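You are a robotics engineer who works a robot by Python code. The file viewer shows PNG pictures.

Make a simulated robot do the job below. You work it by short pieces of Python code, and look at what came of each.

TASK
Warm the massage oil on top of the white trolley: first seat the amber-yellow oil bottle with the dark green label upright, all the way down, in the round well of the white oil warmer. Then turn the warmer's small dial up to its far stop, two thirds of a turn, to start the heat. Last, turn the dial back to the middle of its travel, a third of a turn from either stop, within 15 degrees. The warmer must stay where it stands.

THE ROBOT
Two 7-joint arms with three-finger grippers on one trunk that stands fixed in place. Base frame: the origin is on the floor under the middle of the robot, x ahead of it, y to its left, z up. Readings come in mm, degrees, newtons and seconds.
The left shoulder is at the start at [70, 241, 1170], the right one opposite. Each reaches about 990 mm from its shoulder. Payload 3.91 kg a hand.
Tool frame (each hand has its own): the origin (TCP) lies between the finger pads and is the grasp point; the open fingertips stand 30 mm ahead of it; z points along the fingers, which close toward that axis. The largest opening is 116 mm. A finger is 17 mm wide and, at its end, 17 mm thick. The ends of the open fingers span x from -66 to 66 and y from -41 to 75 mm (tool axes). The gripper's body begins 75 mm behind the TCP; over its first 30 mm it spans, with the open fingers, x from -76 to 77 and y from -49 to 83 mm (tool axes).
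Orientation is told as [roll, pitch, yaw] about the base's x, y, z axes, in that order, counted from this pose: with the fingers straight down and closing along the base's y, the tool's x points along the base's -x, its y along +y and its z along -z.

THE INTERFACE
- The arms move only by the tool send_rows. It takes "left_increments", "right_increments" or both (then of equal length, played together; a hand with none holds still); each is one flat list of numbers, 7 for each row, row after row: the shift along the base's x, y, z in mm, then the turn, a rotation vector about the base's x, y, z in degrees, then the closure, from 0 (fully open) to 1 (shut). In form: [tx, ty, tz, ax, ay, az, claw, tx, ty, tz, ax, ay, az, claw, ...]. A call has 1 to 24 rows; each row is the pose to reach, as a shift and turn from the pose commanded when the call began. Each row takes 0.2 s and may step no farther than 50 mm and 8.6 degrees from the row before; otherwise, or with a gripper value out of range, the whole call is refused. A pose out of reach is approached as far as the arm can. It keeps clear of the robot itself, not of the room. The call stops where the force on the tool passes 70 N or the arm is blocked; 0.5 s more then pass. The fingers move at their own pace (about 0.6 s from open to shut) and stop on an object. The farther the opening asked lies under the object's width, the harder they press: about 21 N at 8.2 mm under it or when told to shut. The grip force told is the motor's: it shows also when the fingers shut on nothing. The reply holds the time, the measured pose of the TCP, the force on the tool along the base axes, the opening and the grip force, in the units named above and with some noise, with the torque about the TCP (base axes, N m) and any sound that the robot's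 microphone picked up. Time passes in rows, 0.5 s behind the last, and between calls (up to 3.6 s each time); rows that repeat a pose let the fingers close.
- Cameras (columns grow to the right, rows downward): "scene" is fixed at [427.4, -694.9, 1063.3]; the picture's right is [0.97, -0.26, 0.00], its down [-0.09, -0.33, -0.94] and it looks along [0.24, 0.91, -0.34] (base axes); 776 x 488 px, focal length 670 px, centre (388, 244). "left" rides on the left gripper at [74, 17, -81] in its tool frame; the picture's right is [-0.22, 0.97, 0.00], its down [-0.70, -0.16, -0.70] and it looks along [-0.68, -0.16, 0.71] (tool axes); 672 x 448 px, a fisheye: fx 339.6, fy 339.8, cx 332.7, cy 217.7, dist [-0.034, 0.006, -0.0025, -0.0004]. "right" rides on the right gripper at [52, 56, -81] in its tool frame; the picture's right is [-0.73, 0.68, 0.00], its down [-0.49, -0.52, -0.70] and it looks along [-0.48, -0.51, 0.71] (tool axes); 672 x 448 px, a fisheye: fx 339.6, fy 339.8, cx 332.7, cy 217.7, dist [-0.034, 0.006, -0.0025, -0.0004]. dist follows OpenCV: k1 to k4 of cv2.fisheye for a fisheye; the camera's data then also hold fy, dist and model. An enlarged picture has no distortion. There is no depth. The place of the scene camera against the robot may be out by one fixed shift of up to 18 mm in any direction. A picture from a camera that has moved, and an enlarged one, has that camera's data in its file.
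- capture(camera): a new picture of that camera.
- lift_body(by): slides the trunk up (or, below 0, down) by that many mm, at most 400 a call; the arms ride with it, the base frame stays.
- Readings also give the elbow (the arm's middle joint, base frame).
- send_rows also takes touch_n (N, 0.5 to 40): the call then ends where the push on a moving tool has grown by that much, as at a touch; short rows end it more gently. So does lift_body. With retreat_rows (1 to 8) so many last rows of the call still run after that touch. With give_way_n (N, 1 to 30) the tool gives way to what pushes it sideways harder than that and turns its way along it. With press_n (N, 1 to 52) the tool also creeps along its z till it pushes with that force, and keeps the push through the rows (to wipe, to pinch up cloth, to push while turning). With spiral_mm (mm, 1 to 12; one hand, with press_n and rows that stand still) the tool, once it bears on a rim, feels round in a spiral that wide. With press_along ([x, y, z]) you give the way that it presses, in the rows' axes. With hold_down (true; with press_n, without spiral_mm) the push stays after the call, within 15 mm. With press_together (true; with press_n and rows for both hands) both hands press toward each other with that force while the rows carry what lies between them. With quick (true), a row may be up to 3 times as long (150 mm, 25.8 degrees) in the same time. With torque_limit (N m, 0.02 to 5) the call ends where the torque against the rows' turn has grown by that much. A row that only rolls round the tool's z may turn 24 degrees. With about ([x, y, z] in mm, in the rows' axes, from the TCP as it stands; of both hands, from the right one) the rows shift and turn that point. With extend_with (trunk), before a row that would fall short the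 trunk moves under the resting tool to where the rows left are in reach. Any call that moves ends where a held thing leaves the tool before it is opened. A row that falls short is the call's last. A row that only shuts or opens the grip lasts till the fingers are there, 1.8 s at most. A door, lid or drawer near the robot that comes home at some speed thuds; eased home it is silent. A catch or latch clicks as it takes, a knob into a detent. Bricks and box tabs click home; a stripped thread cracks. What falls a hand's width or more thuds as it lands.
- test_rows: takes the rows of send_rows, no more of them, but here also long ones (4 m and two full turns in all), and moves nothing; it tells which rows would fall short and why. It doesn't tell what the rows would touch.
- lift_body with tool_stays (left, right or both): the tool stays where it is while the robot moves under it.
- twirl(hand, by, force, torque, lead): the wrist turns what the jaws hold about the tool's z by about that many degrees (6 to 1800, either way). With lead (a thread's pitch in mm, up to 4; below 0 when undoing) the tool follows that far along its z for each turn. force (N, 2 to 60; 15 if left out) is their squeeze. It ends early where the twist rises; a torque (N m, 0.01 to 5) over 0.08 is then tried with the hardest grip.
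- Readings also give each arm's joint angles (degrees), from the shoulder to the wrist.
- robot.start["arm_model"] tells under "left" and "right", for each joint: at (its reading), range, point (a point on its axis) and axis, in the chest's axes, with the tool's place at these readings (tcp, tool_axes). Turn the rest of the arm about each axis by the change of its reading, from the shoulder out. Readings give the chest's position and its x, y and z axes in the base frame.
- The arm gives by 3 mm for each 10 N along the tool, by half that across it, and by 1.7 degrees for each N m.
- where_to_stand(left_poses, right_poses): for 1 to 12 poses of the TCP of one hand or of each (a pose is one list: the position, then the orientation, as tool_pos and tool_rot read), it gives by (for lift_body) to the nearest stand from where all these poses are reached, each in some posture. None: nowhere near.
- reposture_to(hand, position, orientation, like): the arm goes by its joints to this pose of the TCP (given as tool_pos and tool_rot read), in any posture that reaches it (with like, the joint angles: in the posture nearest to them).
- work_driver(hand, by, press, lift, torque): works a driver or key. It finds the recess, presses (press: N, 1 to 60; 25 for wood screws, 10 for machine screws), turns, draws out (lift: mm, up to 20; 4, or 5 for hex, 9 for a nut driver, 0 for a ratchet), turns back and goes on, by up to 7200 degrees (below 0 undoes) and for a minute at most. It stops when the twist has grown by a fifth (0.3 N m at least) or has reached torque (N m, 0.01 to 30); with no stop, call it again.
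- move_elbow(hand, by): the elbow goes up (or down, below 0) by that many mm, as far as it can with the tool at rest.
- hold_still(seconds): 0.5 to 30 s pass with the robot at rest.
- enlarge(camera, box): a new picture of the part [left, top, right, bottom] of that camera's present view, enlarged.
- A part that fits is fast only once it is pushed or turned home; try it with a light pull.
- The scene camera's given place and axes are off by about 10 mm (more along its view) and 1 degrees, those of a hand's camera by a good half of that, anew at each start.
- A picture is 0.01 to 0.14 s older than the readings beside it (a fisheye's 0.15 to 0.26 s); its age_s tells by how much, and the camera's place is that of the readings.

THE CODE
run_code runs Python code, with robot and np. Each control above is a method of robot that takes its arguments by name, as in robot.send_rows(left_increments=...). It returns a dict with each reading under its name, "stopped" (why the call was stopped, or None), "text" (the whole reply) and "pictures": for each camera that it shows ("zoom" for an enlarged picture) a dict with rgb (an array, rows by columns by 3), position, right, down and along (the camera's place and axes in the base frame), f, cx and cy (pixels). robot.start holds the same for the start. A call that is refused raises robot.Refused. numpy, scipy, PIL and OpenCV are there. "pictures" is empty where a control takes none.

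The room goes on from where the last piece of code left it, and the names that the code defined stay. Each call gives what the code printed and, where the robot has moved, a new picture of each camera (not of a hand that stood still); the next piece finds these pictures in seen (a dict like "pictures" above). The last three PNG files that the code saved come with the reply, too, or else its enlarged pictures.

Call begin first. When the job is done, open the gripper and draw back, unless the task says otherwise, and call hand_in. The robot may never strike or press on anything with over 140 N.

Request:
begin()

```text
The code runs in /workdir/runs/start0.
time_s: 0.0
left_tool_pos: [651.7, 341.6, 908.6]
left_tool_rot: [0.0, 0.1, 0.0]
left_ft_force: [-0.5, 0.5, -0.5]
left_moment: [0.0, 0.02, -0.01]
left_opening: 115.8
left_grasp_force: 0.0
left_joint angles: [133.6, 10.3, -3.8, 89.3, 7.1, -50.7, 7.8]
left_elbow: [354.8, 309.3, 1397.8]
right_tool_pos: [655.8, -309.5, 915.6]
right_tool_rot: [0.0, -0.1, 0.0]
right_ft_force: [-0.5, 0.4, -0.1]
right_moment: [-0.01, -0.02, 0.03]
right_opening: 115.9
right_grasp_force: 0.0
right_joint angles: [126.5, -18.8, -29.9, 89.7, -151.5, 62.1, 127.1]
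right_elbow: [372.2, -140.8, 1359.5]
trunk travel left (down, up): [-707.0, 133.0]
chest position: [5.9, 1.9, 1169.5]
chest axes: [[1.0, 0.0, -0.0048], [0.0, 1.0, -0.0005], [0.0048, 0.0005, 1.0]]
at 0 s; pictures: scene, right, left
```

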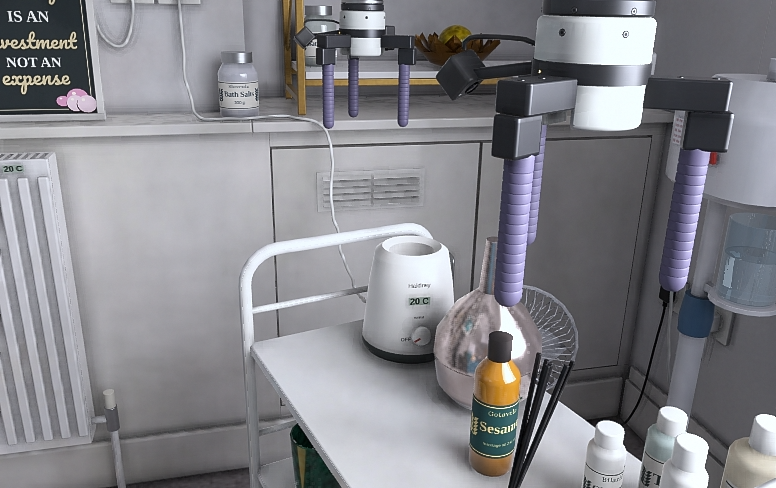

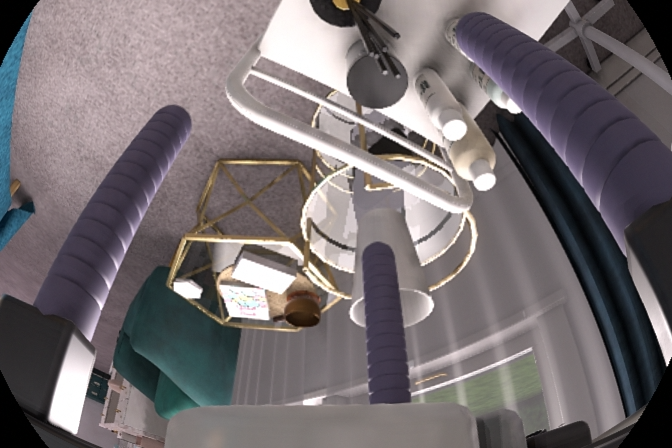

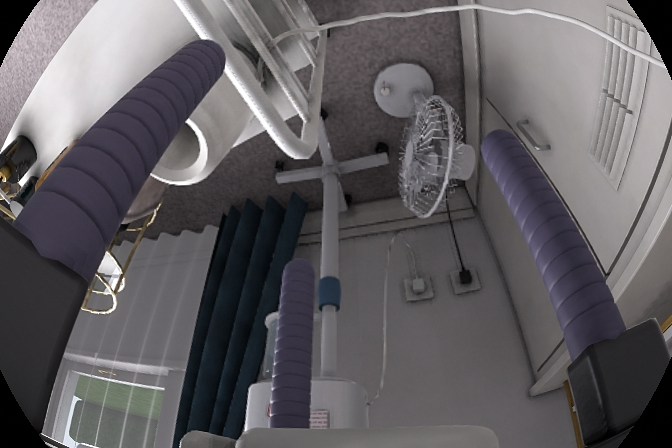

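```python
import json
print({k:(v if k not in('pictures',) else None) for k,v in robot.start.items()})
for c,p in robot.start['pictures'].items():
    print(c,{k:v for k,v in p.items() if k!='rgb'})
r=robot.enlarge(camera='scene',box=[330,215,490,375])
print(r['text'])
r=robot.enlarge(camera='scene',box=[420,300,620,488])
```

```text
{'stopped': None, 'text': 'time_s: 0.0\nleft_tool_pos: [651.7, 341.6, 908.6]\nleft_tool_rot: [0.0, 0.1, 0.0]\nleft_ft_force: [-0.5, 0.5, -0.5]\nleft_moment: [0.0, 0.02, -0.01]\nleft_opening: 115.8\nleft_grasp_force: 0.0\nleft_joint angles: [133.6, 10.3, -3.8, 89.3, 7.1, -50.7, 7.8]\nleft_elbow: [354.8, 309.3, 1397.8]\nright_tool_pos: [655.8, -309.5, 915.6]\nright_tool_rot: [0.0, -0.1, 0.0]\nright_ft_force: [-0.5, 0.4, -0.1]\nright_moment: [-0.01, -0.02, 0.03]\nright_opening: 115.9\nright_grasp_force: 0.0\nright_joint angles: [126.5, -18.8, -29.9, 89.7, -151.5, 62.1, 127.1]\nright_elbow: [372.2, -140.8, 1359.5]\ntrunk travel left (down, up): [-707.0, 133.0]\nchest position: [5.9, 1.9, 1169.5]\nchest axes: [[1.0, 0.0, -0.0048], [0.0, 1.0, -0.0005], [0.0048, 0.0005, 1.0]]', 'time_s': 0.0, 'left_tool_pos': [651.7, 341.6, 908.6], 'left_tool_rot': [0.0, 0.1, 0.0], 'left_ft_force': [-0.5, 0.5, -0.5], 'left_moment': [0.0, 0.02, -0.01], 'left_opening': 115.8, 'left_grasp_force': 0.0, 'left_joint angles': [133.6, 10.3, -3.8, 89.3, 7.1, -50.7, 7.8], 'left_elbow': [354.8, 309.3, 1397.8], 'right_tool_pos': [655.8, -309.5, 915.6], 'right_tool_rot': [0.0, -0.1, 0.0], 'right_ft_force': [-0.5, 0.4, -0.1], 'right_moment': [-0.01, -0.02, 0.03], 'right_opening': 115.9, 'right_grasp_force': 0.0, 'right_joint angles': [126.5, -18.8, -29.9, 89.7, -151.5, 62.1, 127.1], 'right_elbow': [372.2, -140.8, 1359.5], 'trunk travel left (down, up)': [-707.0, 133.0], 'chest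 position': [5.9, 1.9, 1169.5], 'chest axes': [[1.0, 0.0, -0.0048], [0.0, 1.0, -0.0005], [0.0048, 0.0005, 1.0]], 'pictures': None, 'arm_model': {'left': {'at': [133.61, 10.31, -3.76, 89.34, 7.07, -50.68, 7.77], 'range': [[-66.0, 170.0], [-23.0, 147.0], [-147.0, 147.0], [2.0, 144.0], [-164.0, 164.0], [-164.0, 164.0], [-172.0, 172.0]], 'point': [[64.4, 164.5, 0.8], [64.4, 240.4, 0.8], [143.1, 260.2, 76.6], [349.1, 308.6, 229.6], [458.1, 322.7, 162.3], [641.4, 340.5, -28.4], [641.9, 340.5, -83.4]], 'axis': [[0.0, -1.0, -0.0005], [-0.6932, -0.0004, 0.7208], [-0.7091, -0.1786, -0.6821], [-0.1742, 0.9818, -0.076], [-0.6914, -0.067, 0.7194], [-0.1213, -0.8582, 0.4987], [-0.0086, -0.0005, 1.0]], 'slides': [False, False, False, False, False, False, False], 'tcp': [643.4, 340.6, -253.4], 'tool_axes': [[-1.0, 0.0001, -0.0086], [0.0001, 1.0, 0.0005], [0.0086, 0.0005, -1.0]]}, 'right': {'at': [126.49, -18.81, -29.92, 89.73, -151.49, 62.08, 127.14], 'range': [[-66.0, 170.0], [-23.0, 147.0], [-147.0, 147.0], [2.0, 144.0], [-164.0, 164.0], [-164.0, 164.0], [-172.0, 172.0]], 'point': [[64.4, -165.7, 0.6], [64.4, -241.6, 0.6], [148.6, -205.8, 63.5], [366.1, -137.8, 190.9], [472.0, -185.9, 135.1], [644.6, -310.6, -22.8], [645.1, -310.5, -77.8]], 'axis': [[0.0, -1.0, -0.0005], [0.5985, 0.0004, -0.8011], [0.7583, 0.3221, 0.5667], [0.0747, 0.8207, -0.5664], [0.6511, -0.4703, -0.5956], [0.6947, 0.5233, -0.4935], [0.0091, 0.0007, -1.0]], 'slides': [False, False, False, False, False, False, False], 'tcp': [646.6, -310.4, -247.8], 'tool_axes': [[-1.0, -0.0002, -0.0091], [-0.0002, 1.0, 0.0007], [0.0091, 0.0007, -1.0]]}}}
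scene {'position': array([ 427.4, -694.9, 1063.3]), 'right': array([ 0.9664, -0.2569,  0.    ]), 'down': array([-0.0876, -0.3297, -0.94  ]), 'along': array([ 0.2415,  0.9085, -0.3411]), 'f': 670.4, 'cx': 388.0, 'cy': 244.0, 'age_s': 0.106}
right {'position': array([ 602.4, -253.5,  996.9]), 'right': array([ 0.7315,  0.6818, -0.0025]), 'down': array([ 0.488 , -0.521 ,  0.7003]), 'along': array([ 0.476 , -0.5136, -0.7138]), 'f': 339.6, 'cx': 332.7, 'cy': 217.7, 'fy': 339.8, 'dist': array([-0.034 ,  0.006 , -0.0025, -0.0004]), 'model': 'fisheye', 'age_s': 0.161}
left {'position': array([576.7, 358.9, 989.1]), 'right': array([0.223 , 0.9748, 0.0015]), 'down': array([ 0.6962, -0.1603,  0.6997]), 'along': array([ 0.6823, -0.1549, -0.7144]), 'f': 339.6, 'cx': 332.7, 'cy': 217.7, 'fy': 339.8, 'dist': array([-0.034 ,  0.006 , -0.0025, -0.0004]), 'model': 'fisheye', 'age_s': 0.168}
3.05 times; it has an f, cx and cy of its own
at 0 s; pictures: 002_zoom.png, 003_zoom.png
```

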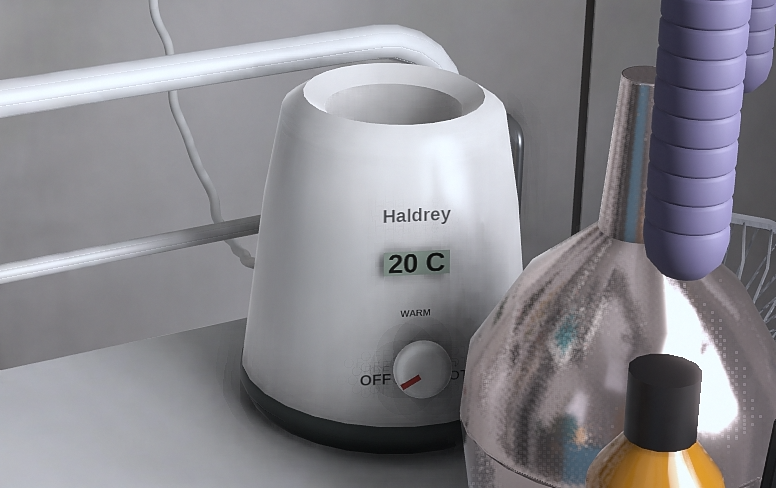

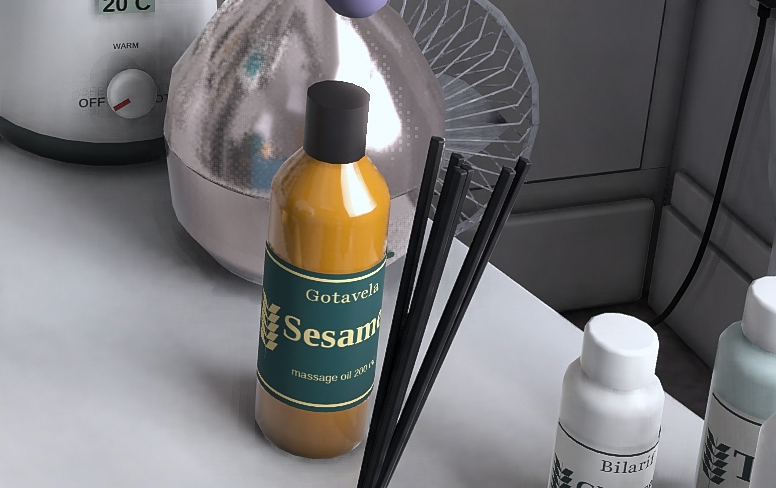

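```python
import cv2
from PIL import Image
from scipy.spatial.transform import Rotation as Rot
np.set_printoptions(precision=2,suppress=True)
def ray(p,u,v):
    x=(u-p['cx'])/p['f']; y=(v-p['cy'])/p.get('fy',p['f'])
    if p.get('model')=='fisheye':
        td=np.hypot(x,y); k=p['dist']; t=td
        for _ in range(20):
            t=td/(1+k[0]*t**2+k[1]*t**4+k[2]*t**6+k[3]*t**8)
        s=np.sin(t)/max(td,1e-9); d=np.array([x*s,y*s,np.cos(t)])
    else: d=np.array([x,y,1.])
    w=d[0]*np.array(p['right'])+d[1]*np.array(p['down'])+d[2]*np.array(p['along'])
    return np.array(p['position'],float),w/np.linalg.norm(w)
def proj(p,X):
    X=np.atleast_2d(X)-np.array(p['position'])
    x=X@np.array(p['right']);y=X@np.array(p['down']);z=X@np.array(p['along'])
    if p.get('model')=='fisheye':
        r=np.hypot(x,y);t=np.arctan2(r,z);k=p['dist']
        td=t*(1+k[0]*t**2+k[1]*t**4+k[2]*t**6+k[3]*t**8)
        return np.c_[p['cx']+p['f']*td*x/r,p['cy']+p['fy']*td*y/r]
    return np.c_[p['cx']+p['f']*x/z,p['cy']+p['f']*y/z]
def tri(obs):
    A=np.zeros((3,3));b=np.zeros(3);R=[ray(*o) for o in obs]
    for o,d in R:
        M=np.eye(3)-np.outer(d,d);A+=M;b+=M@o
    X=np.linalg.solve(A,b)
    return X,np.array([np.linalg.norm(np.cross(X-o,d)) for o,d in R])
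def onz(p,u,v,z):
    o,d=ray(p,u,v);return o+d*(z-o[2])/d[2]
S0=robot.start['pictures']
print(tri([(S0['scene'],411,246),(S0['left'],172,148)]))
print(tri([(S0['scene'],610,428),(S0['right'],454,129)]))
print(tri([(S0['scene'],766,420),(S0['right'],484,181)]))
print(tri([(S0['scene'],540,354),(S0['right'],361,57)]))
for z in (600,620,640,660):
    print(z,onz(S0['scene'],492,466,z),onz(S0['scene'],405,345,z),onz(S0['scene'],252,345,z))
```

```text
(array([694.34, 173.96, 731.61]), array([1.83, 1.83]))
(array([ 753.48, -278.97,  733.99]), array([23.18, 23.18]))
(array([ 875.07, -296.94,  717.16]), array([1.14, 1.14]))
(array([ 654.8 , -285.91,  808.67]), array([1.71, 1.71]))
600 [ 684.77 -155.55  600.  ] [670.04 123.13 600.  ] [458.36 179.4  600.  ]
620 [ 673.66 -178.83  620.  ] [659.57  87.82 620.  ] [457.02 141.66 620.  ]
640 [ 662.55 -202.11  640.  ] [649.09  52.5  640.  ] [455.68 103.92 640.  ]
660 [ 651.44 -225.4   660.  ] [638.62  17.19 660.  ] [454.35  66.18 660.  ]
at 0 s; pictures: none, as the robot has not moved
```

```python
R0=np.diag([-1.,1,-1])
def Rof(rpy): return Rot.from_euler('xyz',rpy,degrees=True).as_matrix()@R0
def rpyof(R): return Rot.from_matrix(R@R0).as_euler('xyz',degrees=True)
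last=dict(robot.start)
def upd(r):
    for k,v in r.items():
        if k not in('pictures',): last[k]=v
    return r
def pose(h): return np.array(last[h+'_tool_pos'],float),Rof(last[h+'_tool_rot'])
claw={'left':0.,'right':0.}
def show(r,h):
    print(h,'t',r['time_s'],'pos',r[h+'_tool_pos'],'rot',r[h+'_tool_rot'],'F',r[h+'_ft_force'],'M',r[h+'_moment'],'open',r[h+'_opening'],'gf',r[h+'_grasp_force'],'\n   q',r.get(h+'_joint angles'),'elb',r.get(h+'_elbow'),'stop',r['stopped'])
    for l in r['text'].split('\n'):
        if not l.startswith(('left_','right_','time_s','chest','trunk')): print('   >',l)
def mkrows(dp,rv,c,step=35,astep=7,hold=0,n=None):
    n=n or max(1,int(np.ceil(max(np.linalg.norm(dp)/step,np.linalg.norm(rv)/astep))))
    rows=[list(np.array(dp)*i/n)+list(np.array(rv)*i/n)+[c] for i in range(1,n+1)]
    return rows+[rows[-1]]*hold
def flat(rows): return [float(x) for r in rows for x in r]
def rel(h,dp=(0,0,0),rv=(0,0,0),c=None,step=35,astep=7,hold=0,n=None,quiet=False,**kw):
    if c is not None: claw[h]=c
    r=upd(robot.send_rows(**{h+'_increments':flat(mkrows(dp,rv,claw[h],step,astep,hold,n))},**kw))
    if not quiet: show(r,h)
    return r
def delta(h,P,R=None):
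    p,Rc=pose(h)
    if R is None: R=Rc
    if np.shape(R)==(3,): R=Rof(R)
    return np.array(P,float)-p,np.degrees(Rot.from_matrix(R@Rc.T).as_rotvec())
def go(h,P,R=None,**kw):
    dp,rv=delta(h,P,R); return rel(h,dp,rv,**kw)
def test(h,P,R=None):
    dp,rv=delta(h,P,R)
    print(robot.test_rows(**{h+'_increments':flat(mkrows(dp,rv,claw[h],45,8))})['text'])
PICS={}
def snap(cam,name):
    p=robot.capture(camera=cam)['pictures'][cam]; PICS[name]=p; return p
def zoom(cam,box,name=None):
    p=robot.enlarge(camera=cam,box=[int(b) for b in box])['pictures']['zoom']
    if name: PICS[name]=p
    return p
test('left',[520,120,900],[0,15,0])
r=go('left',[520,120,900],[0,15,0],hold=2)
snap('left','L1');
```

```text
every row is in reach
left t 3.0 pos [517.9, 120.3, 901.8] rot [0.0, 14.9, 0.1] F [1.4, 0.8, 0.3] M [0.0, -0.03, -0.01] open 115.8 gf 0.0 
   q [139.3, -7.8, 11.1, 104.6, 17.8, -56.5, 26.6] elb [333.5, 187.1, 1426.4] stop None
   > left joints allow a turn about the tool's z of: [310.0, -30.0]
at 3 s; pictures: scene, left
```

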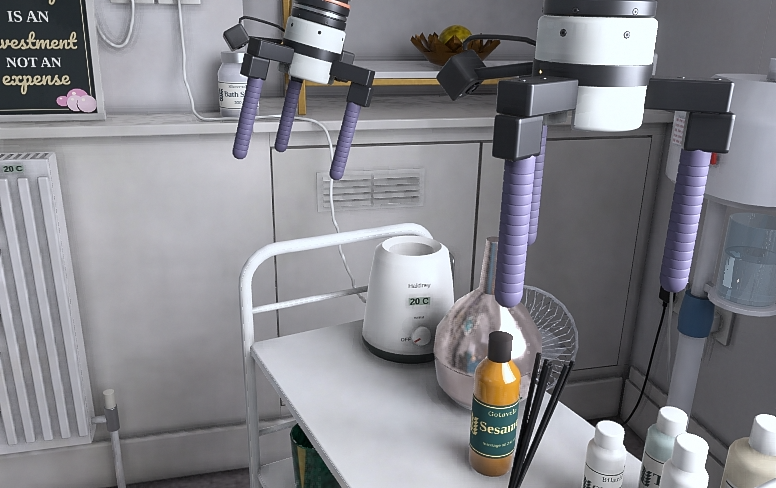

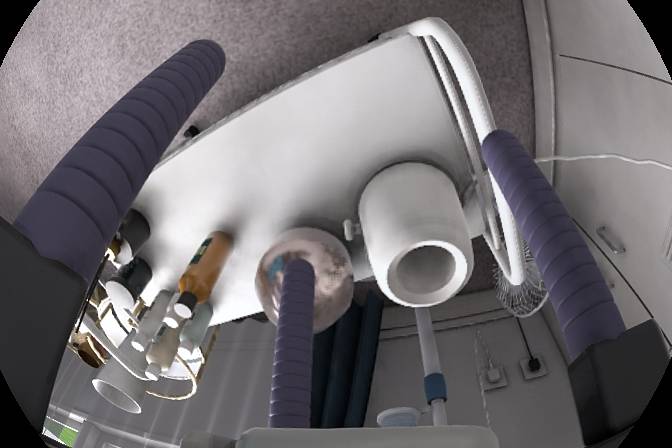

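```python
zoom('left',[240,150,490,340],'L1z')
r=go('left',[620,60,900],[0,35,0],hold=2)
snap('left','L2');
```

```text
left t 4.6 pos [621.3, 61.7, 900.6] rot [-0.2, 35.0, -0.1] F [0.2, -0.8, -0.4] M [0.04, -0.03, 0.0] open 115.8 gf 0.1 
   q [111.8, -9.7, 13.2, 55.4, 36.0, -109.4, 51.4] elb [422.3, 171.5, 1276.6] stop None
   > left joints allow a turn about the tool's z of: [290.0, -120.0]
at 5 s; pictures: scene, left, 008_zoom.png
```

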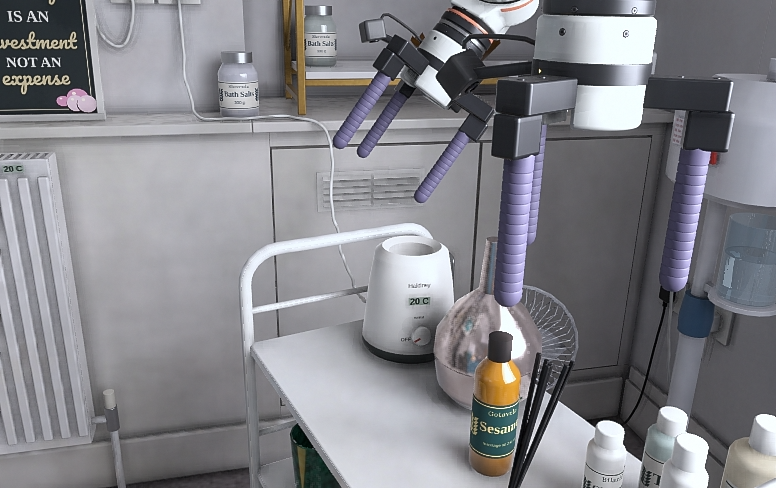

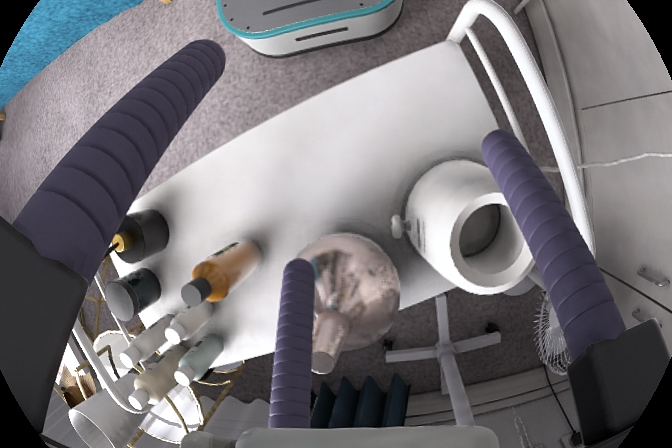

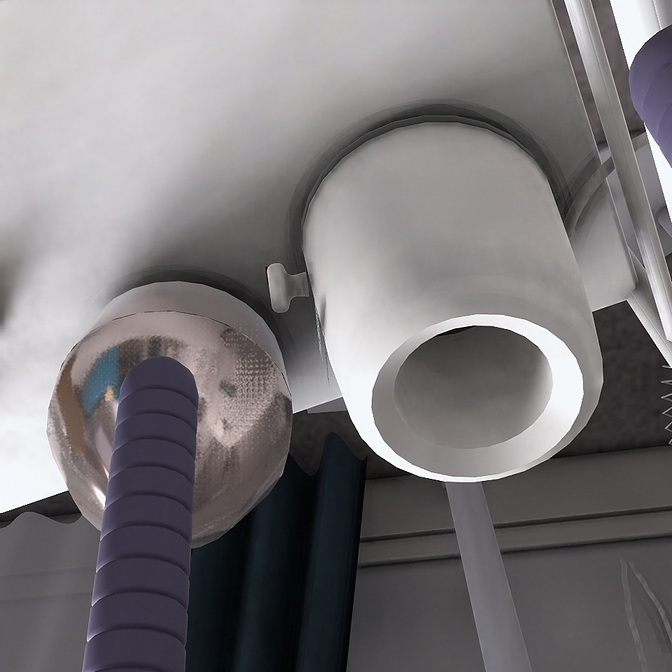

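```python
zoom('left',[310,140,560,390],'L2z')
r=go('left',[700,110,880],[0,35,0],hold=3)
snap('left','L3');
zoom('left',[240,90,500,350],'L3z');
```

```text
left t 6.1 pos [689.8, 97.2, 882.1] rot [0.2, 35.0, 0.3] F [-0.2, -0.4, 1.0] M [0.02, -0.01, 0.0] open 115.8 gf 0.0 
   q [87.2, -9.3, 19.2, 9.1, 47.6, -147.9, 73.4] elb [431.1, 170.9, 1118.3] stop None
   > left hand out of reach, approached as far as the arm can: row 3 (row 3: the arm is stretched; short by 19.0 mm and 0.0 degrees)
   > left joints allow a turn about the tool's z of: [250.0, -100.0]
at 6 s; pictures: scene, left, 012_zoom.png, 015_zoom.png
```

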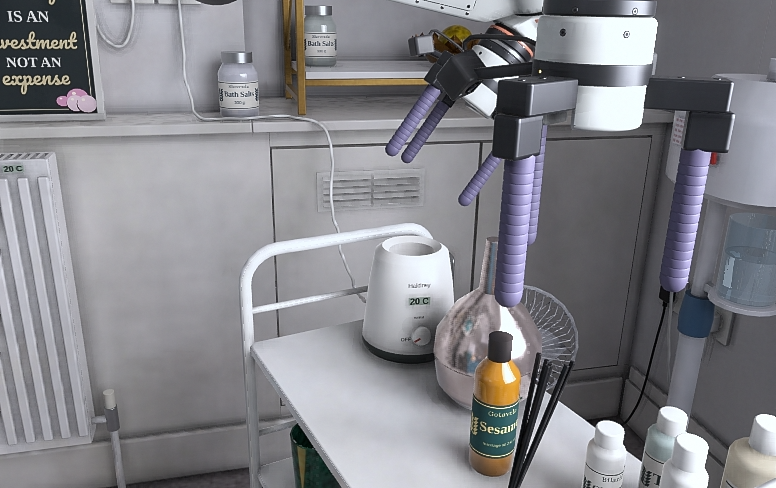

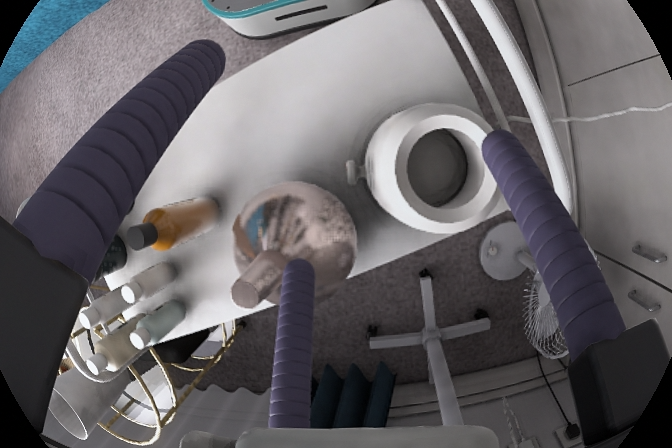

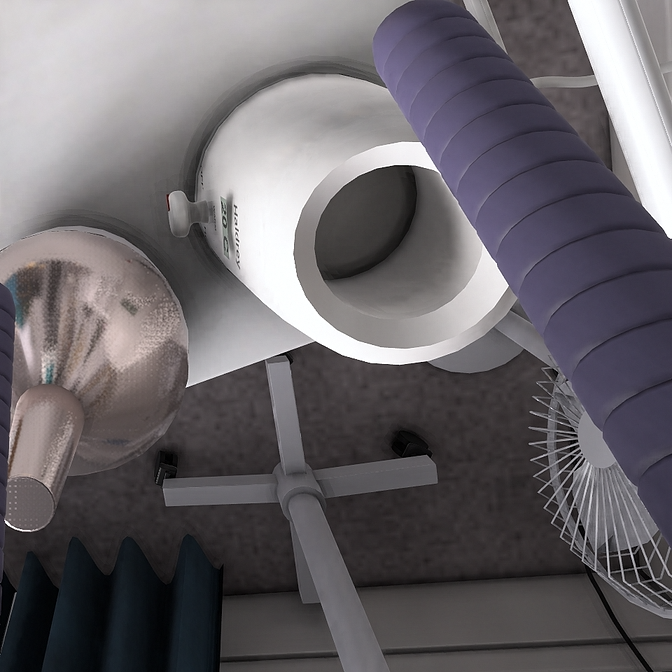

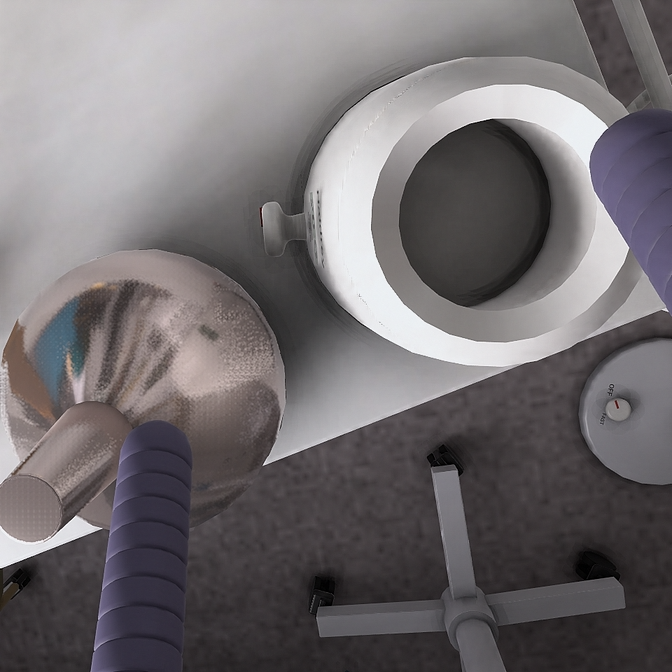

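```python
from scipy.optimize import least_squares
def fitcirc(obs,x0):
    def f(x):
        out=[]
        for p,pts in obs:
            for u,v in pts:
                X=onz(p,u,v,x[2]); out.append(np.hypot(X[0]-x[0],X[1]-x[1])-x[3])
        return out
    s=least_squares(f,x0); return s.x,np.abs(s.fun).max()
P=PICS
print('rim outer',fitcirc([(P['L1z'],[(372,400),(470,314),(584,390),(478,482),(400,345),(540,455),(548,332),(400,458)]),(P['L2z'],[(294,250),(405,142),(400,362),(320,185),(325,328),(480,332)]),(P['L3z'],[(372,215),(510,84),(500,341),(410,122),(410,306),(600,300),(580,105)])],[694,174,730,40]))
print('rim inner',fitcirc([(P['L1z'],[(394,388),(475,326),(553,382),(470,447)]),(P['L2z'],[(314,243),(400,165),(395,319),(480,255)]),(P['L3z'],[(399,213),(500,119),(495,310),(596,215)])],[694,174,730,30]))
print('dial face',tri([(P['L1z'],270,288),(P['L2z'],169,215),(P['L3z'],263,230)]))
print('dial root',tri([(P['L1z'],308,284),(P['L2z'],212,212),(P['L3z'],306,226)]))
print('dial face w scene',tri([(P['L1z'],270,288),(P['L2z'],169,215),(P['L3z'],263,230),(S0['scene'],330+424/3.05-14/3.05*0-0,215+369/3.05)][:3]+[(S0['scene'],421.5,336)]))
print('vase top',tri([(P['L2z'],27,503),(P['L3z'],30,509),(S0['scene'],494,239)]),tri([(P['L2z'],27,503),(P['L3z'],30,509)]))
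print('cap',tri([(P['L1'],183,310),(P['L2'],192,294),(P['L3'],137,238)]),tri([(P['L1'],183,310),(P['L2'],192,294),(P['L3'],137,238),(S0['scene'],501,336)]))
print('corner',tri([(P['L1'],414,37),(P['L2'],449,41)]),tri([(P['L1'],414,37),(P['L2'],449,41),(S0['scene'],252,345)]))
def ortho(p,z,x0,x1,y0,y1,s=2,grid=50):
    xs=np.arange(x1,x0,-1/s);ys=np.arange(y1,y0,-1/s)
    XX,YY=np.meshgrid(xs,ys,indexing='ij')
    uv=proj(p,np.c_[XX.ravel(),YY.ravel(),np.full(XX.size,z)]).astype(np.float32)
    im=cv2.remap(np.ascontiguousarray(p['rgb']),uv[:,0].reshape(XX.shape),uv[:,1].reshape(XX.shape),cv2.INTER_CUBIC)
    for x in range(int(np.ceil(x0/grid)*grid),int(x1),grid):
        r=int((x1-x)*s);cv2.line(im,(0,r),(im.shape[1],r),(0,255,0),1);cv2.putText(im,str(x),(0,r-2),0,.4,(255,0,0),1)
    for y in range(int(np.ceil(y0/grid)*grid),int(y1),grid):
        c=int((y1-y)*s);cv2.line(im,(c,0),(c,im.shape[0]),(0,255,0),1);cv2.putText(im,str(y),(c+2,12),0,.4,(255,0,0),1)
    return im
Image.fromarray(ortho(P['L2'],575,400,900,-400,300,1.5)).save('o.png')
```

```text
rim outer (array([692.27, 167.94, 738.68,  42.13]), np.float64(2.8079230053379334))
rim inner (array([691.46, 167.57, 730.77,  31.56]), np.float64(2.478799049352009))
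dial face (array([685.16,  82.04, 637.55]), array([1.88, 1.9 , 0.18]))
dial root (array([686.67, 103.08, 638.08]), array([0.63, 0.71, 1.14]))
dial face w scene (array([684.59,  82.01, 634.89]), array([3.01, 1.63, 0.85, 3.56]))
vase top (array([748.72,  13.28, 791.32]), array([0.4 , 0.4 , 0.14])) (array([749.55,  12.6 , 789.59]), array([0.27, 0.27]))
cap (array([ 701.39, -118.09,  739.25]), array([1.39, 2.14, 2.16])) (array([ 702.57, -121.13,  735.49]), array([2.95, 1.91, 1.57, 1.27]))
corner (array([470.35, 204.29, 586.99]), array([5.17, 5.17])) (array([466.32, 205.38, 584.73]), array([7.07, 5.5 , 7.14]))
at 6 s; pictures: o.png
```

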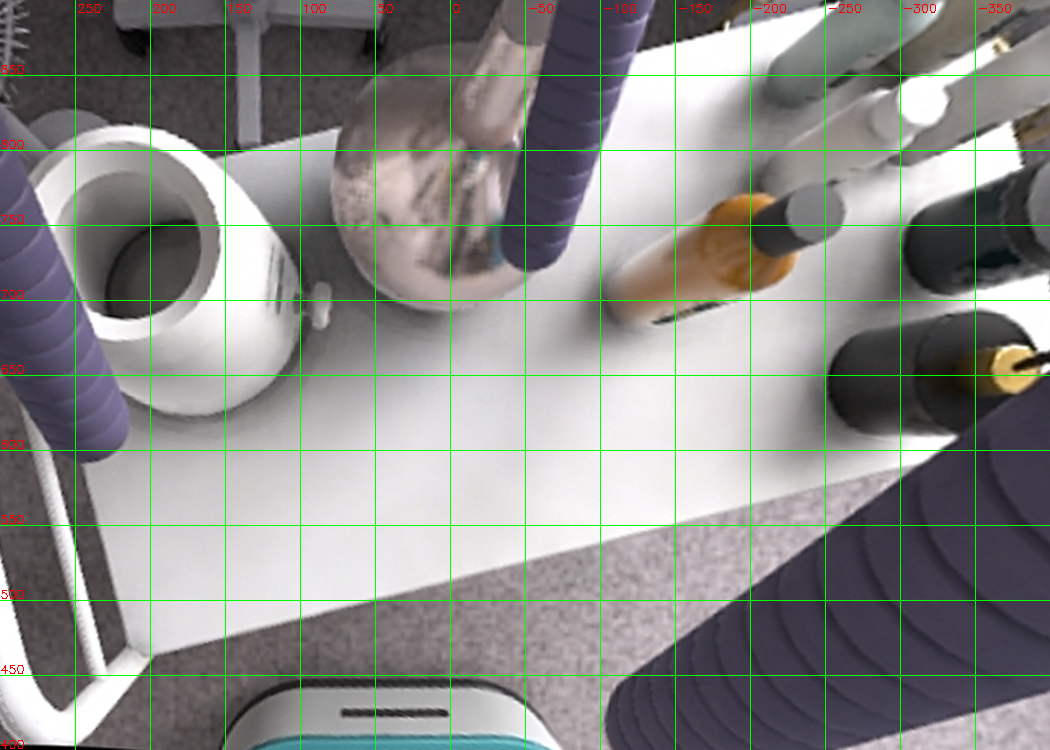

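```python
r=go('left',[600,150,930],[0,10,0],hold=1)
print('floor',fitcirc([(P['L2z'],[(416,190),(405,235),(370,268),(330,279)]),(P['L3z'],[(549,200),(535,260),(505,293),(540,160),(520,133)])],[692,168,640,30]))
for yaw in (0,-45,45):
    print(yaw,robot.where_to_stand(left_poses=[[701,-119,745,0,0,yaw],[701,-119,920,0,0,yaw],[692,168,920,0,0,yaw],[749,13,790,0,0,yaw],[540,110,790,0,0,yaw]])['text'])
def Rz_dir(z,camdir,h):
    # tool z along z; hand camera toward camdir
    z=np.array(z,float);z/=np.linalg.norm(z)
    c=np.array(camdir,float);c-=z*(c@z);c/=np.linalg.norm(c)
    a=np.arctan2(17,74) if h=='left' else np.arctan2(56,52)
    s=np.cross(z,c)
    x=np.cos(a)*c-np.sin(a)*s
    return np.c_[x,np.cross(z,x),z]
for cd in ([0,0,1],[-1,0,1],[1,0,1]):
    R=Rz_dir([0.07,1,-0.15],cd,'right')
    print(cd,rpyof(R),robot.where_to_stand(right_poses=[[684,68,638]+list(rpyof(R))])['text'])
```

```text
left t 9.0 pos [594.3, 151.7, 931.1] rot [0.1, 10.0, -0.5] F [0.0, 0.6, -0.2] M [0.04, 0.0, -0.02] open 115.8 gf 0.1 
   q [138.3, -9.0, 4.3, 94.2, 23.2, -62.3, 20.9] elb [335.8, 182.3, 1416.5] stop None
   > left joints allow a turn about the tool's z of: [290.0, -40.0]
floor (array([693.43, 168.64, 614.47,  48.18]), np.float64(0.8722699944108783))
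0 by: None
-45 by: None
45 by: None
[0, 0, 1] [ 78.46  42.3  -11.83] by: -400.0
[-1, 0, 1] [81.48 -2.64 -3.61] by: -400.0
[1, 0, 1] [ 14.21  81.22 -79.63] by: -400.0
at 9 s; pictures: scene, left
```

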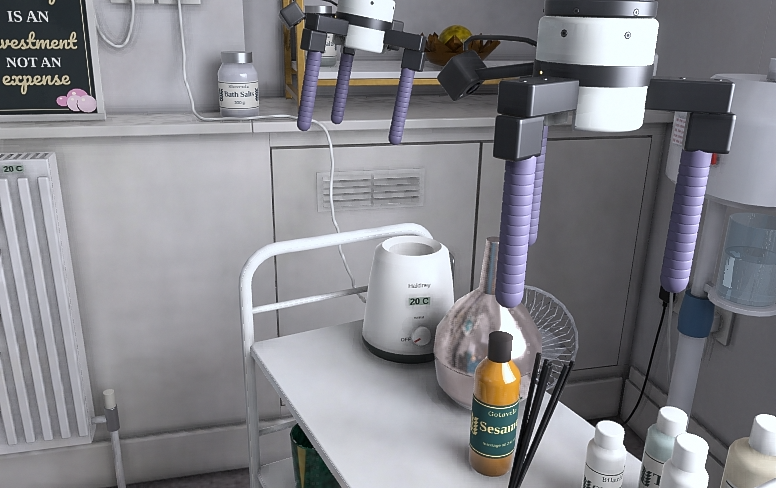

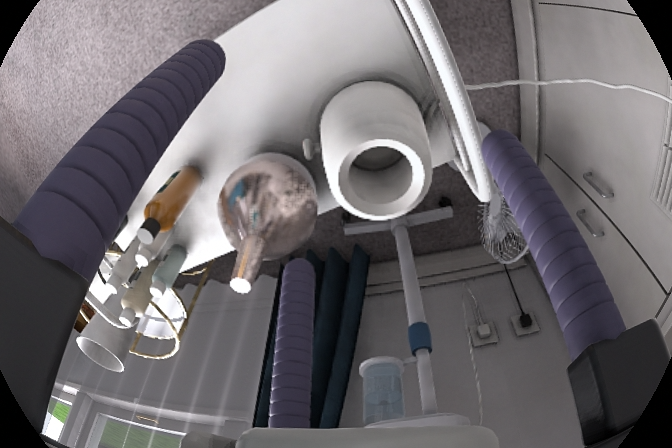

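```python
AM=robot.start['arm_model']
def chest(): return np.array(last['chest position']),np.array(last['chest axes']).T
def fk(h,q,cp=None,cR=None):
    m=AM[h]
    if cp is None: cp,cR=chest()
    if cR is None: cR=np.eye(3)
    R=np.eye(3);t=np.zeros(3);pts=[]
    for i in range(7):
        a=np.array(m['axis'][i]);p=np.array(m['point'][i])
        pts.append(R@p+t)
        Ri=Rot.from_rotvec(a/np.linalg.norm(a)*np.radians(q[i]-m['at'][i])).as_matrix()
        t=R@(p-Ri@p)+t;R=R@Ri
    tcp=R@np.array(m['tcp'])+t;Rt=R@np.array(m['tool_axes']).T
    return cR@tcp+cp,cR@Rt,np.array(pts)@cR.T+cp
def ik(h,Pt,R,cz,q0=None,tries=1):
    if np.shape(R)==(3,): R=Rof(R)
    lo,hi=np.array(AM[h]['range']).T
    cp=np.array([6,2,cz]);best=[]
    for k in range(tries):
        qq=np.array(q0 if q0 is not None else AM[h]['at'],float) if k==0 else np.random.uniform(lo,hi)
        qs=np.clip(qq,lo+3.1,hi-3.1)
        def f(q):
            p,Rt,_=fk(h,q,cp)
            return np.r_[p-Pt,Rot.from_matrix(Rt@R.T).as_rotvec()*300,(q-qs)*0.003]
        s=least_squares(f,qs,bounds=(lo+3,hi-3),max_nfev=60)
        best.append((np.linalg.norm(s.fun[:6]),s.x))
    return best
print(fk('left',last['left_joint angles'])[0],last['left_tool_pos'])
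for h in('left','right'):
  for Pt in ([701,-119,745],[701,-119,915],[692,168,915],[692,168,780],[749,13,790],[749,13,830]):
    print(h,Pt,[(cz,round(ik(h,np.array(Pt,float),[0,0,0],cz)[0][0],1),round(ik(h,np.array(Pt,float),[0,0,0],cz)[0][1][3])) for cz in(1170,1020,870,770)])
```

```text
[590.71 151.19 935.63] [594.3, 151.7, 931.1]
left [701, -119, 745] [(1170, np.float64(0.0), 27), (1020, np.float64(0.0), 44), (870, np.float64(0.0), 42), (770, np.float64(0.0), 28)]
left [701, -119, 915] [(1170, np.float64(0.0), 45), (1020, np.float64(0.0), 40), (870, np.float64(10.7), 15), (770, np.float64(43.5), 12)]
left [692, 168, 915] [(1170, np.float64(0.0), 79), (1020, np.float64(0.0), 76), (870, np.float64(0.0), 63), (770, np.float64(0.0), 45)]
left [692, 168, 780] [(1170, np.float64(0.0), 74), (1020, np.float64(0.0), 79), (870, np.float64(0.0), 76), (770, np.float64(0.0), 67)]
left [749, 13, 790] [(1170, np.float64(0.0), 42), (1020, np.float64(0.0), 50), (870, np.float64(0.0), 43), (770, np.float64(0.0), 24)]
left [749, 13, 830] [(1170, np.float64(0.0), 46), (1020, np.float64(0.0), 50), (870, np.float64(0.0), 38), (770, np.float64(6.5), 10)]
right [701, -119, 745] [(1170, np.float64(14.4), 68), (1020, np.float64(30.5), 79), (870, np.float64(56.7), 82), (770, np.float64(79.6), 80)]
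right [701, -119, 915] [(1170, np.float64(33.3), 80), (1020, np.float64(61.0), 82), (870, np.float64(96.9), 74), (770, np.float64(32.9), 21)]
right [692, 168, 915] [(1170, np.float64(136.0), 77), (1020, np.float64(144.4), 79), (870, np.float64(163.5), 75), (770, np.float64(181.7), 68)]
right [692, 168, 780] [(1170, np.float64(135.0), 70), (1020, np.float64(136.5), 77), (870, np.float64(145.8), 79), (770, np.float64(158.0), 76)]
right [749, 13, 790] [(1170, np.float64(76.9), 58), (1020, np.float64(87.9), 68), (870, np.float64(107.0), 69), (770, np.float64(123.7), 62)]
right [749, 13, 830] [(1170, np.float64(79.2), 62), (1020, np.float64(92.1), 69), (870, np.float64(113.4), 67), (770, np.float64(18.9), 5)]
at 9 s; pictures: none, as the robot has not moved
```

```python
test('right',[500,-330,930],[0,0,0])
r=go('right',[500,-330,930],[0,0,0])
r=upd(robot.lift_body(by=-100,tool_stays='both'));show(r,'left');show(r,'right');print(last['chest position'],last['chest axes'])
test('right',[500,-330,900],[0,0,80])
test('left',[701,-119,915],[0,0,0])
test('left',[701,-119,745],[0,0,0])
```

```text
every row is in reach
right t 11.1 pos [497.7, -328.3, 932.7] rot [0.0, 0.0, 0.0] F [0.3, 1.1, -0.3] M [0.03, 0.02, -0.01] open 115.9 gf 0.1 
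   q [146.7, -14.8, -21.9, 120.9, -151.0, 44.5, 123.1] elb [294.6, -156.4, 1452.1] stop None
   > right joints allow a turn about the tool's z of: [0.0, -300.0]
left t 12.2 pos [594.7, 151.7, 930.7] rot [0.1, 10.1, -0.4] F [-0.4, 0.4, 0.1] M [-0.01, 0.01, 0.01] open 115.8 gf 0.1 
   q [140.1, -8.8, 4.4, 93.9, 24.0, -65.0, 21.9] elb [328.7, 181.3, 1405.9] stop None
   > right hand out of reach, approached as far as the arm can: row 1
right t 12.2 pos [497.3, -330.2, 934.1] rot [0.0, 0.0, 0.0] F [-0.3, -0.1, -0.1] M [0.03, 0.02, 0.0] open 115.9 gf 0.1 
   q [149.0, -15.8, -22.7, 120.8, -153.4, 47.7, 123.3] elb [282.0, -154.3, 1438.8] stop None
   > right hand out of reach, approached as far as the arm can: row 1
[5.3, -0.7, 1144.9] [[1.0, 0.0, -0.0042], [0.0, 1.0, 0.0004], [0.0042, -0.0004, 1.0]]
every row is in reach
every row is in reach
every row is in reach
at 12 s; pictures: scene, right
```

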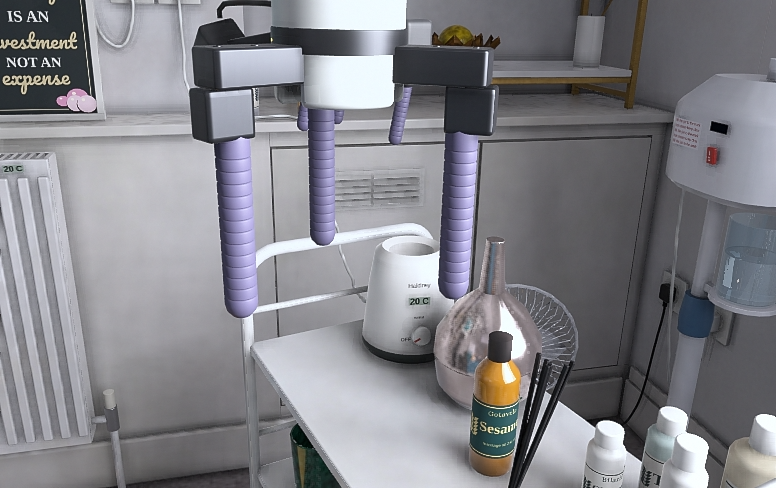

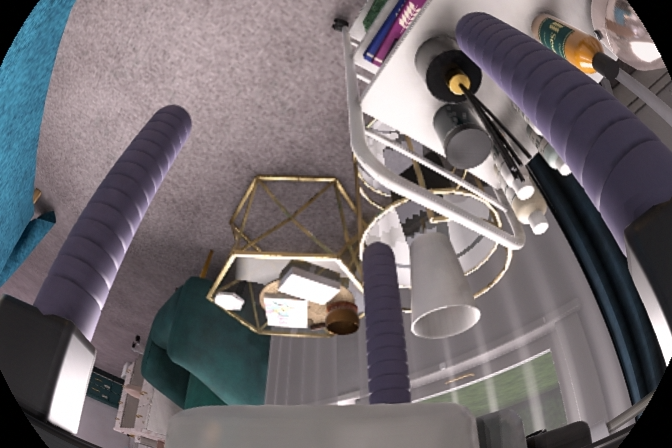

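```python
zoom('right',[340,0,560,260],'R1z')
test('right',[420,-280,800],[0,0,75])
r=go('right',[420,-280,800],[0,0,75],hold=2)
snap('right','R2');
```

```text
every row is in reach
right t 15.6 pos [420.9, -279.3, 797.9] rot [0.0, -0.2, 74.9] F [1.3, 0.6, -1.1] M [0.03, 0.03, 0.01] open 115.9 gf 0.0 
   q [139.7, -2.6, -7.6, 132.1, -140.3, 12.0, 55.8] elb [332.2, -230.0, 1402.6] stop None
   > right joints allow a turn about the tool's z of: [70.0, -250.0]
at 16 s; pictures: scene, right, 032_zoom.png
```

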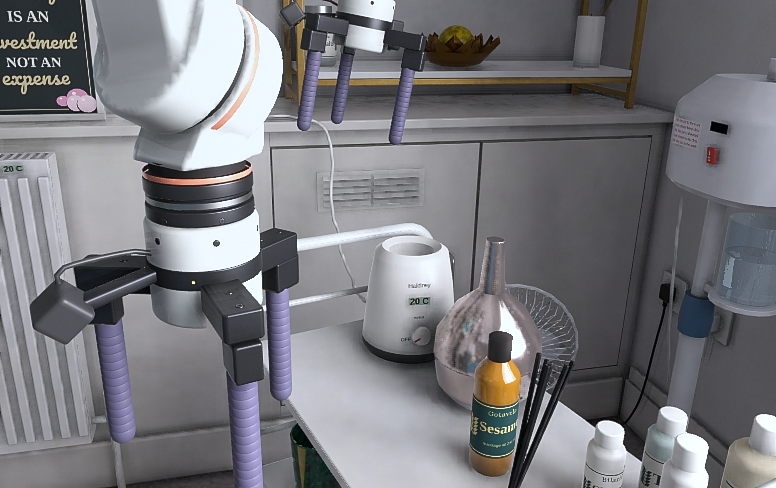

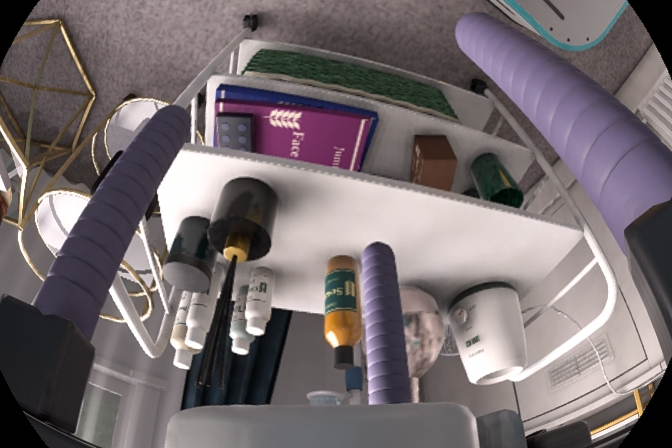

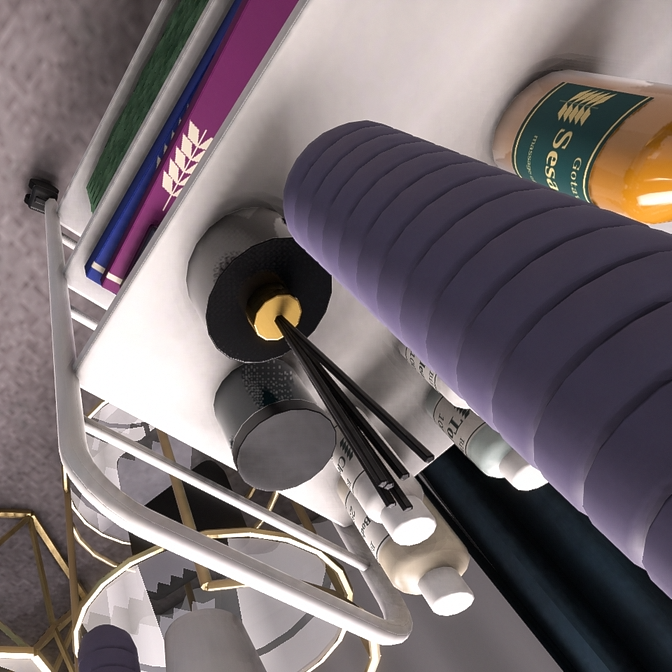

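```python
zoom('right',[290,235,440,385],'R2z')
r=go('left',[701,-119,890],[0,0,0],c=0.5,hold=2)
r=go('left',[701,-119,820],[0,0,0],hold=3,step=20)
snap('left','L5');
print(proj(P['L5'],[[701,-119,738],[749,13,791]]))
```

```text
left t 18.1 pos [700.1, -118.9, 891.3] rot [0.0, -0.1, 0.3] F [-0.4, -0.3, -0.6] M [-0.01, -0.03, -0.03] open 58.4 gf 0.1 
   q [111.9, -18.6, 31.8, 48.0, -3.0, -78.4, 62.0] elb [401.4, 107.4, 1245.9] stop None
   > left joints allow a turn about the tool's z of: [260.0, -40.0]
left t 20.3 pos [701.3, -117.9, 818.5] rot [0.0, -0.1, 0.3] F [1.2, 0.5, 1.0] M [0.0, 0.0, 0.01] open 58.4 gf 0.1 
   q [103.8, -18.5, 32.8, 45.0, -10.5, -74.5, 62.1] elb [411.5, 106.1, 1196.8] stop None
   > left joints allow a turn about the tool's z of: [250.0, -70.0]
[[331.92 105.17]
 [588.14 201.1 ]]
at 20 s; pictures: scene, left, 037_zoom.png
```

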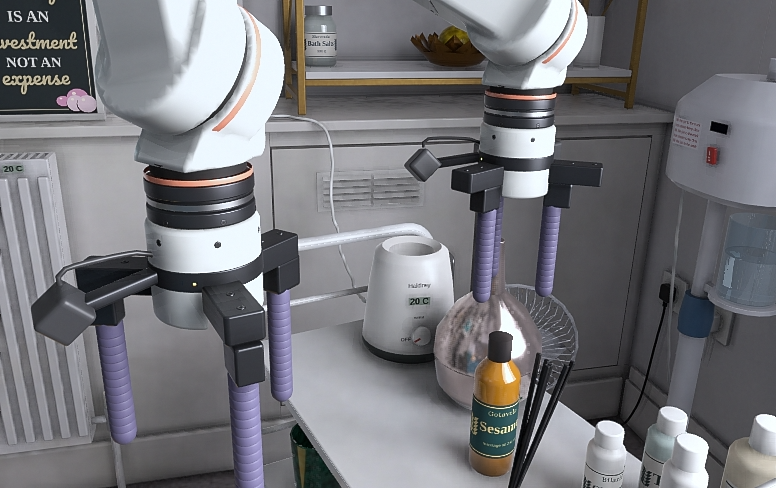

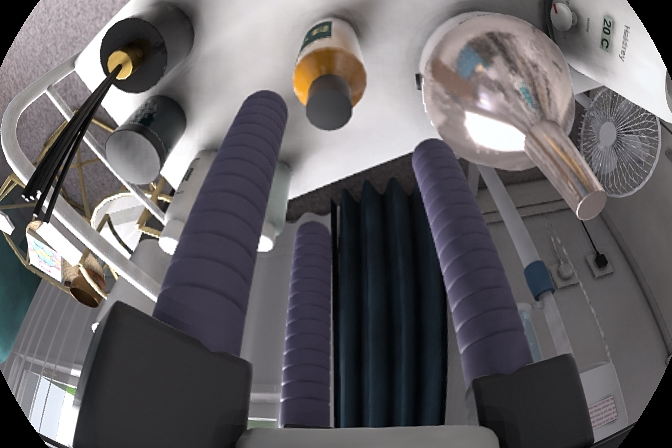

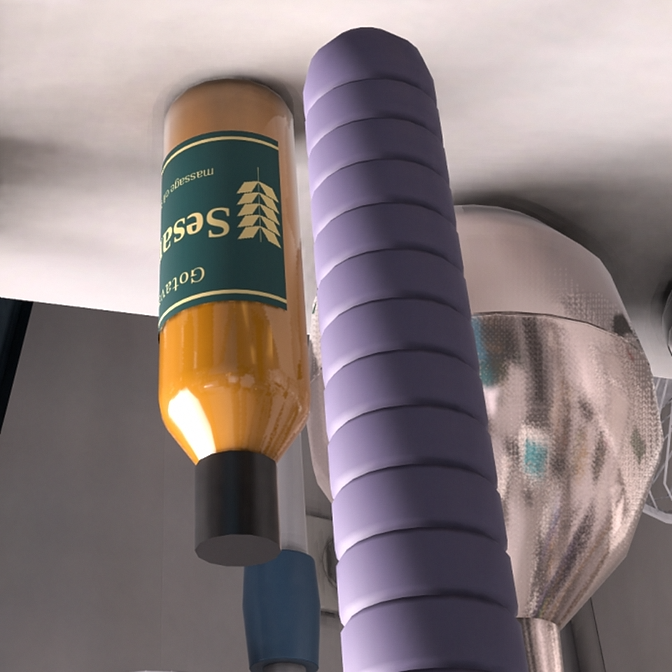

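```python
PP={}
PP['L5']=pose('left')
zoom('left',[280,50,390,160],'L5z');PP['L5z']=pose('left')
test('left',[701,-119,820],[0,0,-90])
r=go('left',[701,-119,820],[0,0,-80],hold=3)
snap('left','L6');PP['L6']=pose('left')
zoom('left',[280,50,390,160],'L6z');PP['L6z']=pose('left')
r=go('left',[701,-119,820],[0,0,-160],hold=3)
snap('left','L7');PP['L7']=pose('left')
zoom('left',[280,50,390,160],'L7z');PP['L7z']=pose('left')
```

```text
every row is in reach
left t 23.3 pos [701.9, -120.0, 820.8] rot [-0.1, 0.1, -80.4] F [0.4, -0.7, -0.4] M [-0.01, -0.01, -0.03] open 58.4 gf 0.1 
   q [99.6, -14.3, 45.6, 44.1, -24.8, -79.4, -12.1] elb [423.6, 126.8, 1180.9] stop None
   > left joints allow a turn about the tool's z of: [170.0, -150.0]
left t 26.4 pos [700.3, -117.9, 819.8] rot [-0.3, -0.4, -159.9] F [-0.6, 0.5, 0.1] M [0.02, 0.02, 0.0] open 58.4 gf 0.1 
   q [94.6, -10.4, 59.1, 44.2, -38.1, -85.6, -86.0] elb [429.9, 146.7, 1153.0] stop None
   > left joints allow a turn about the tool's z of: [90.0, -230.0]
at 26 s; pictures: scene, left, 042_zoom.png, 046_zoom.png, 049_zoom.png
```

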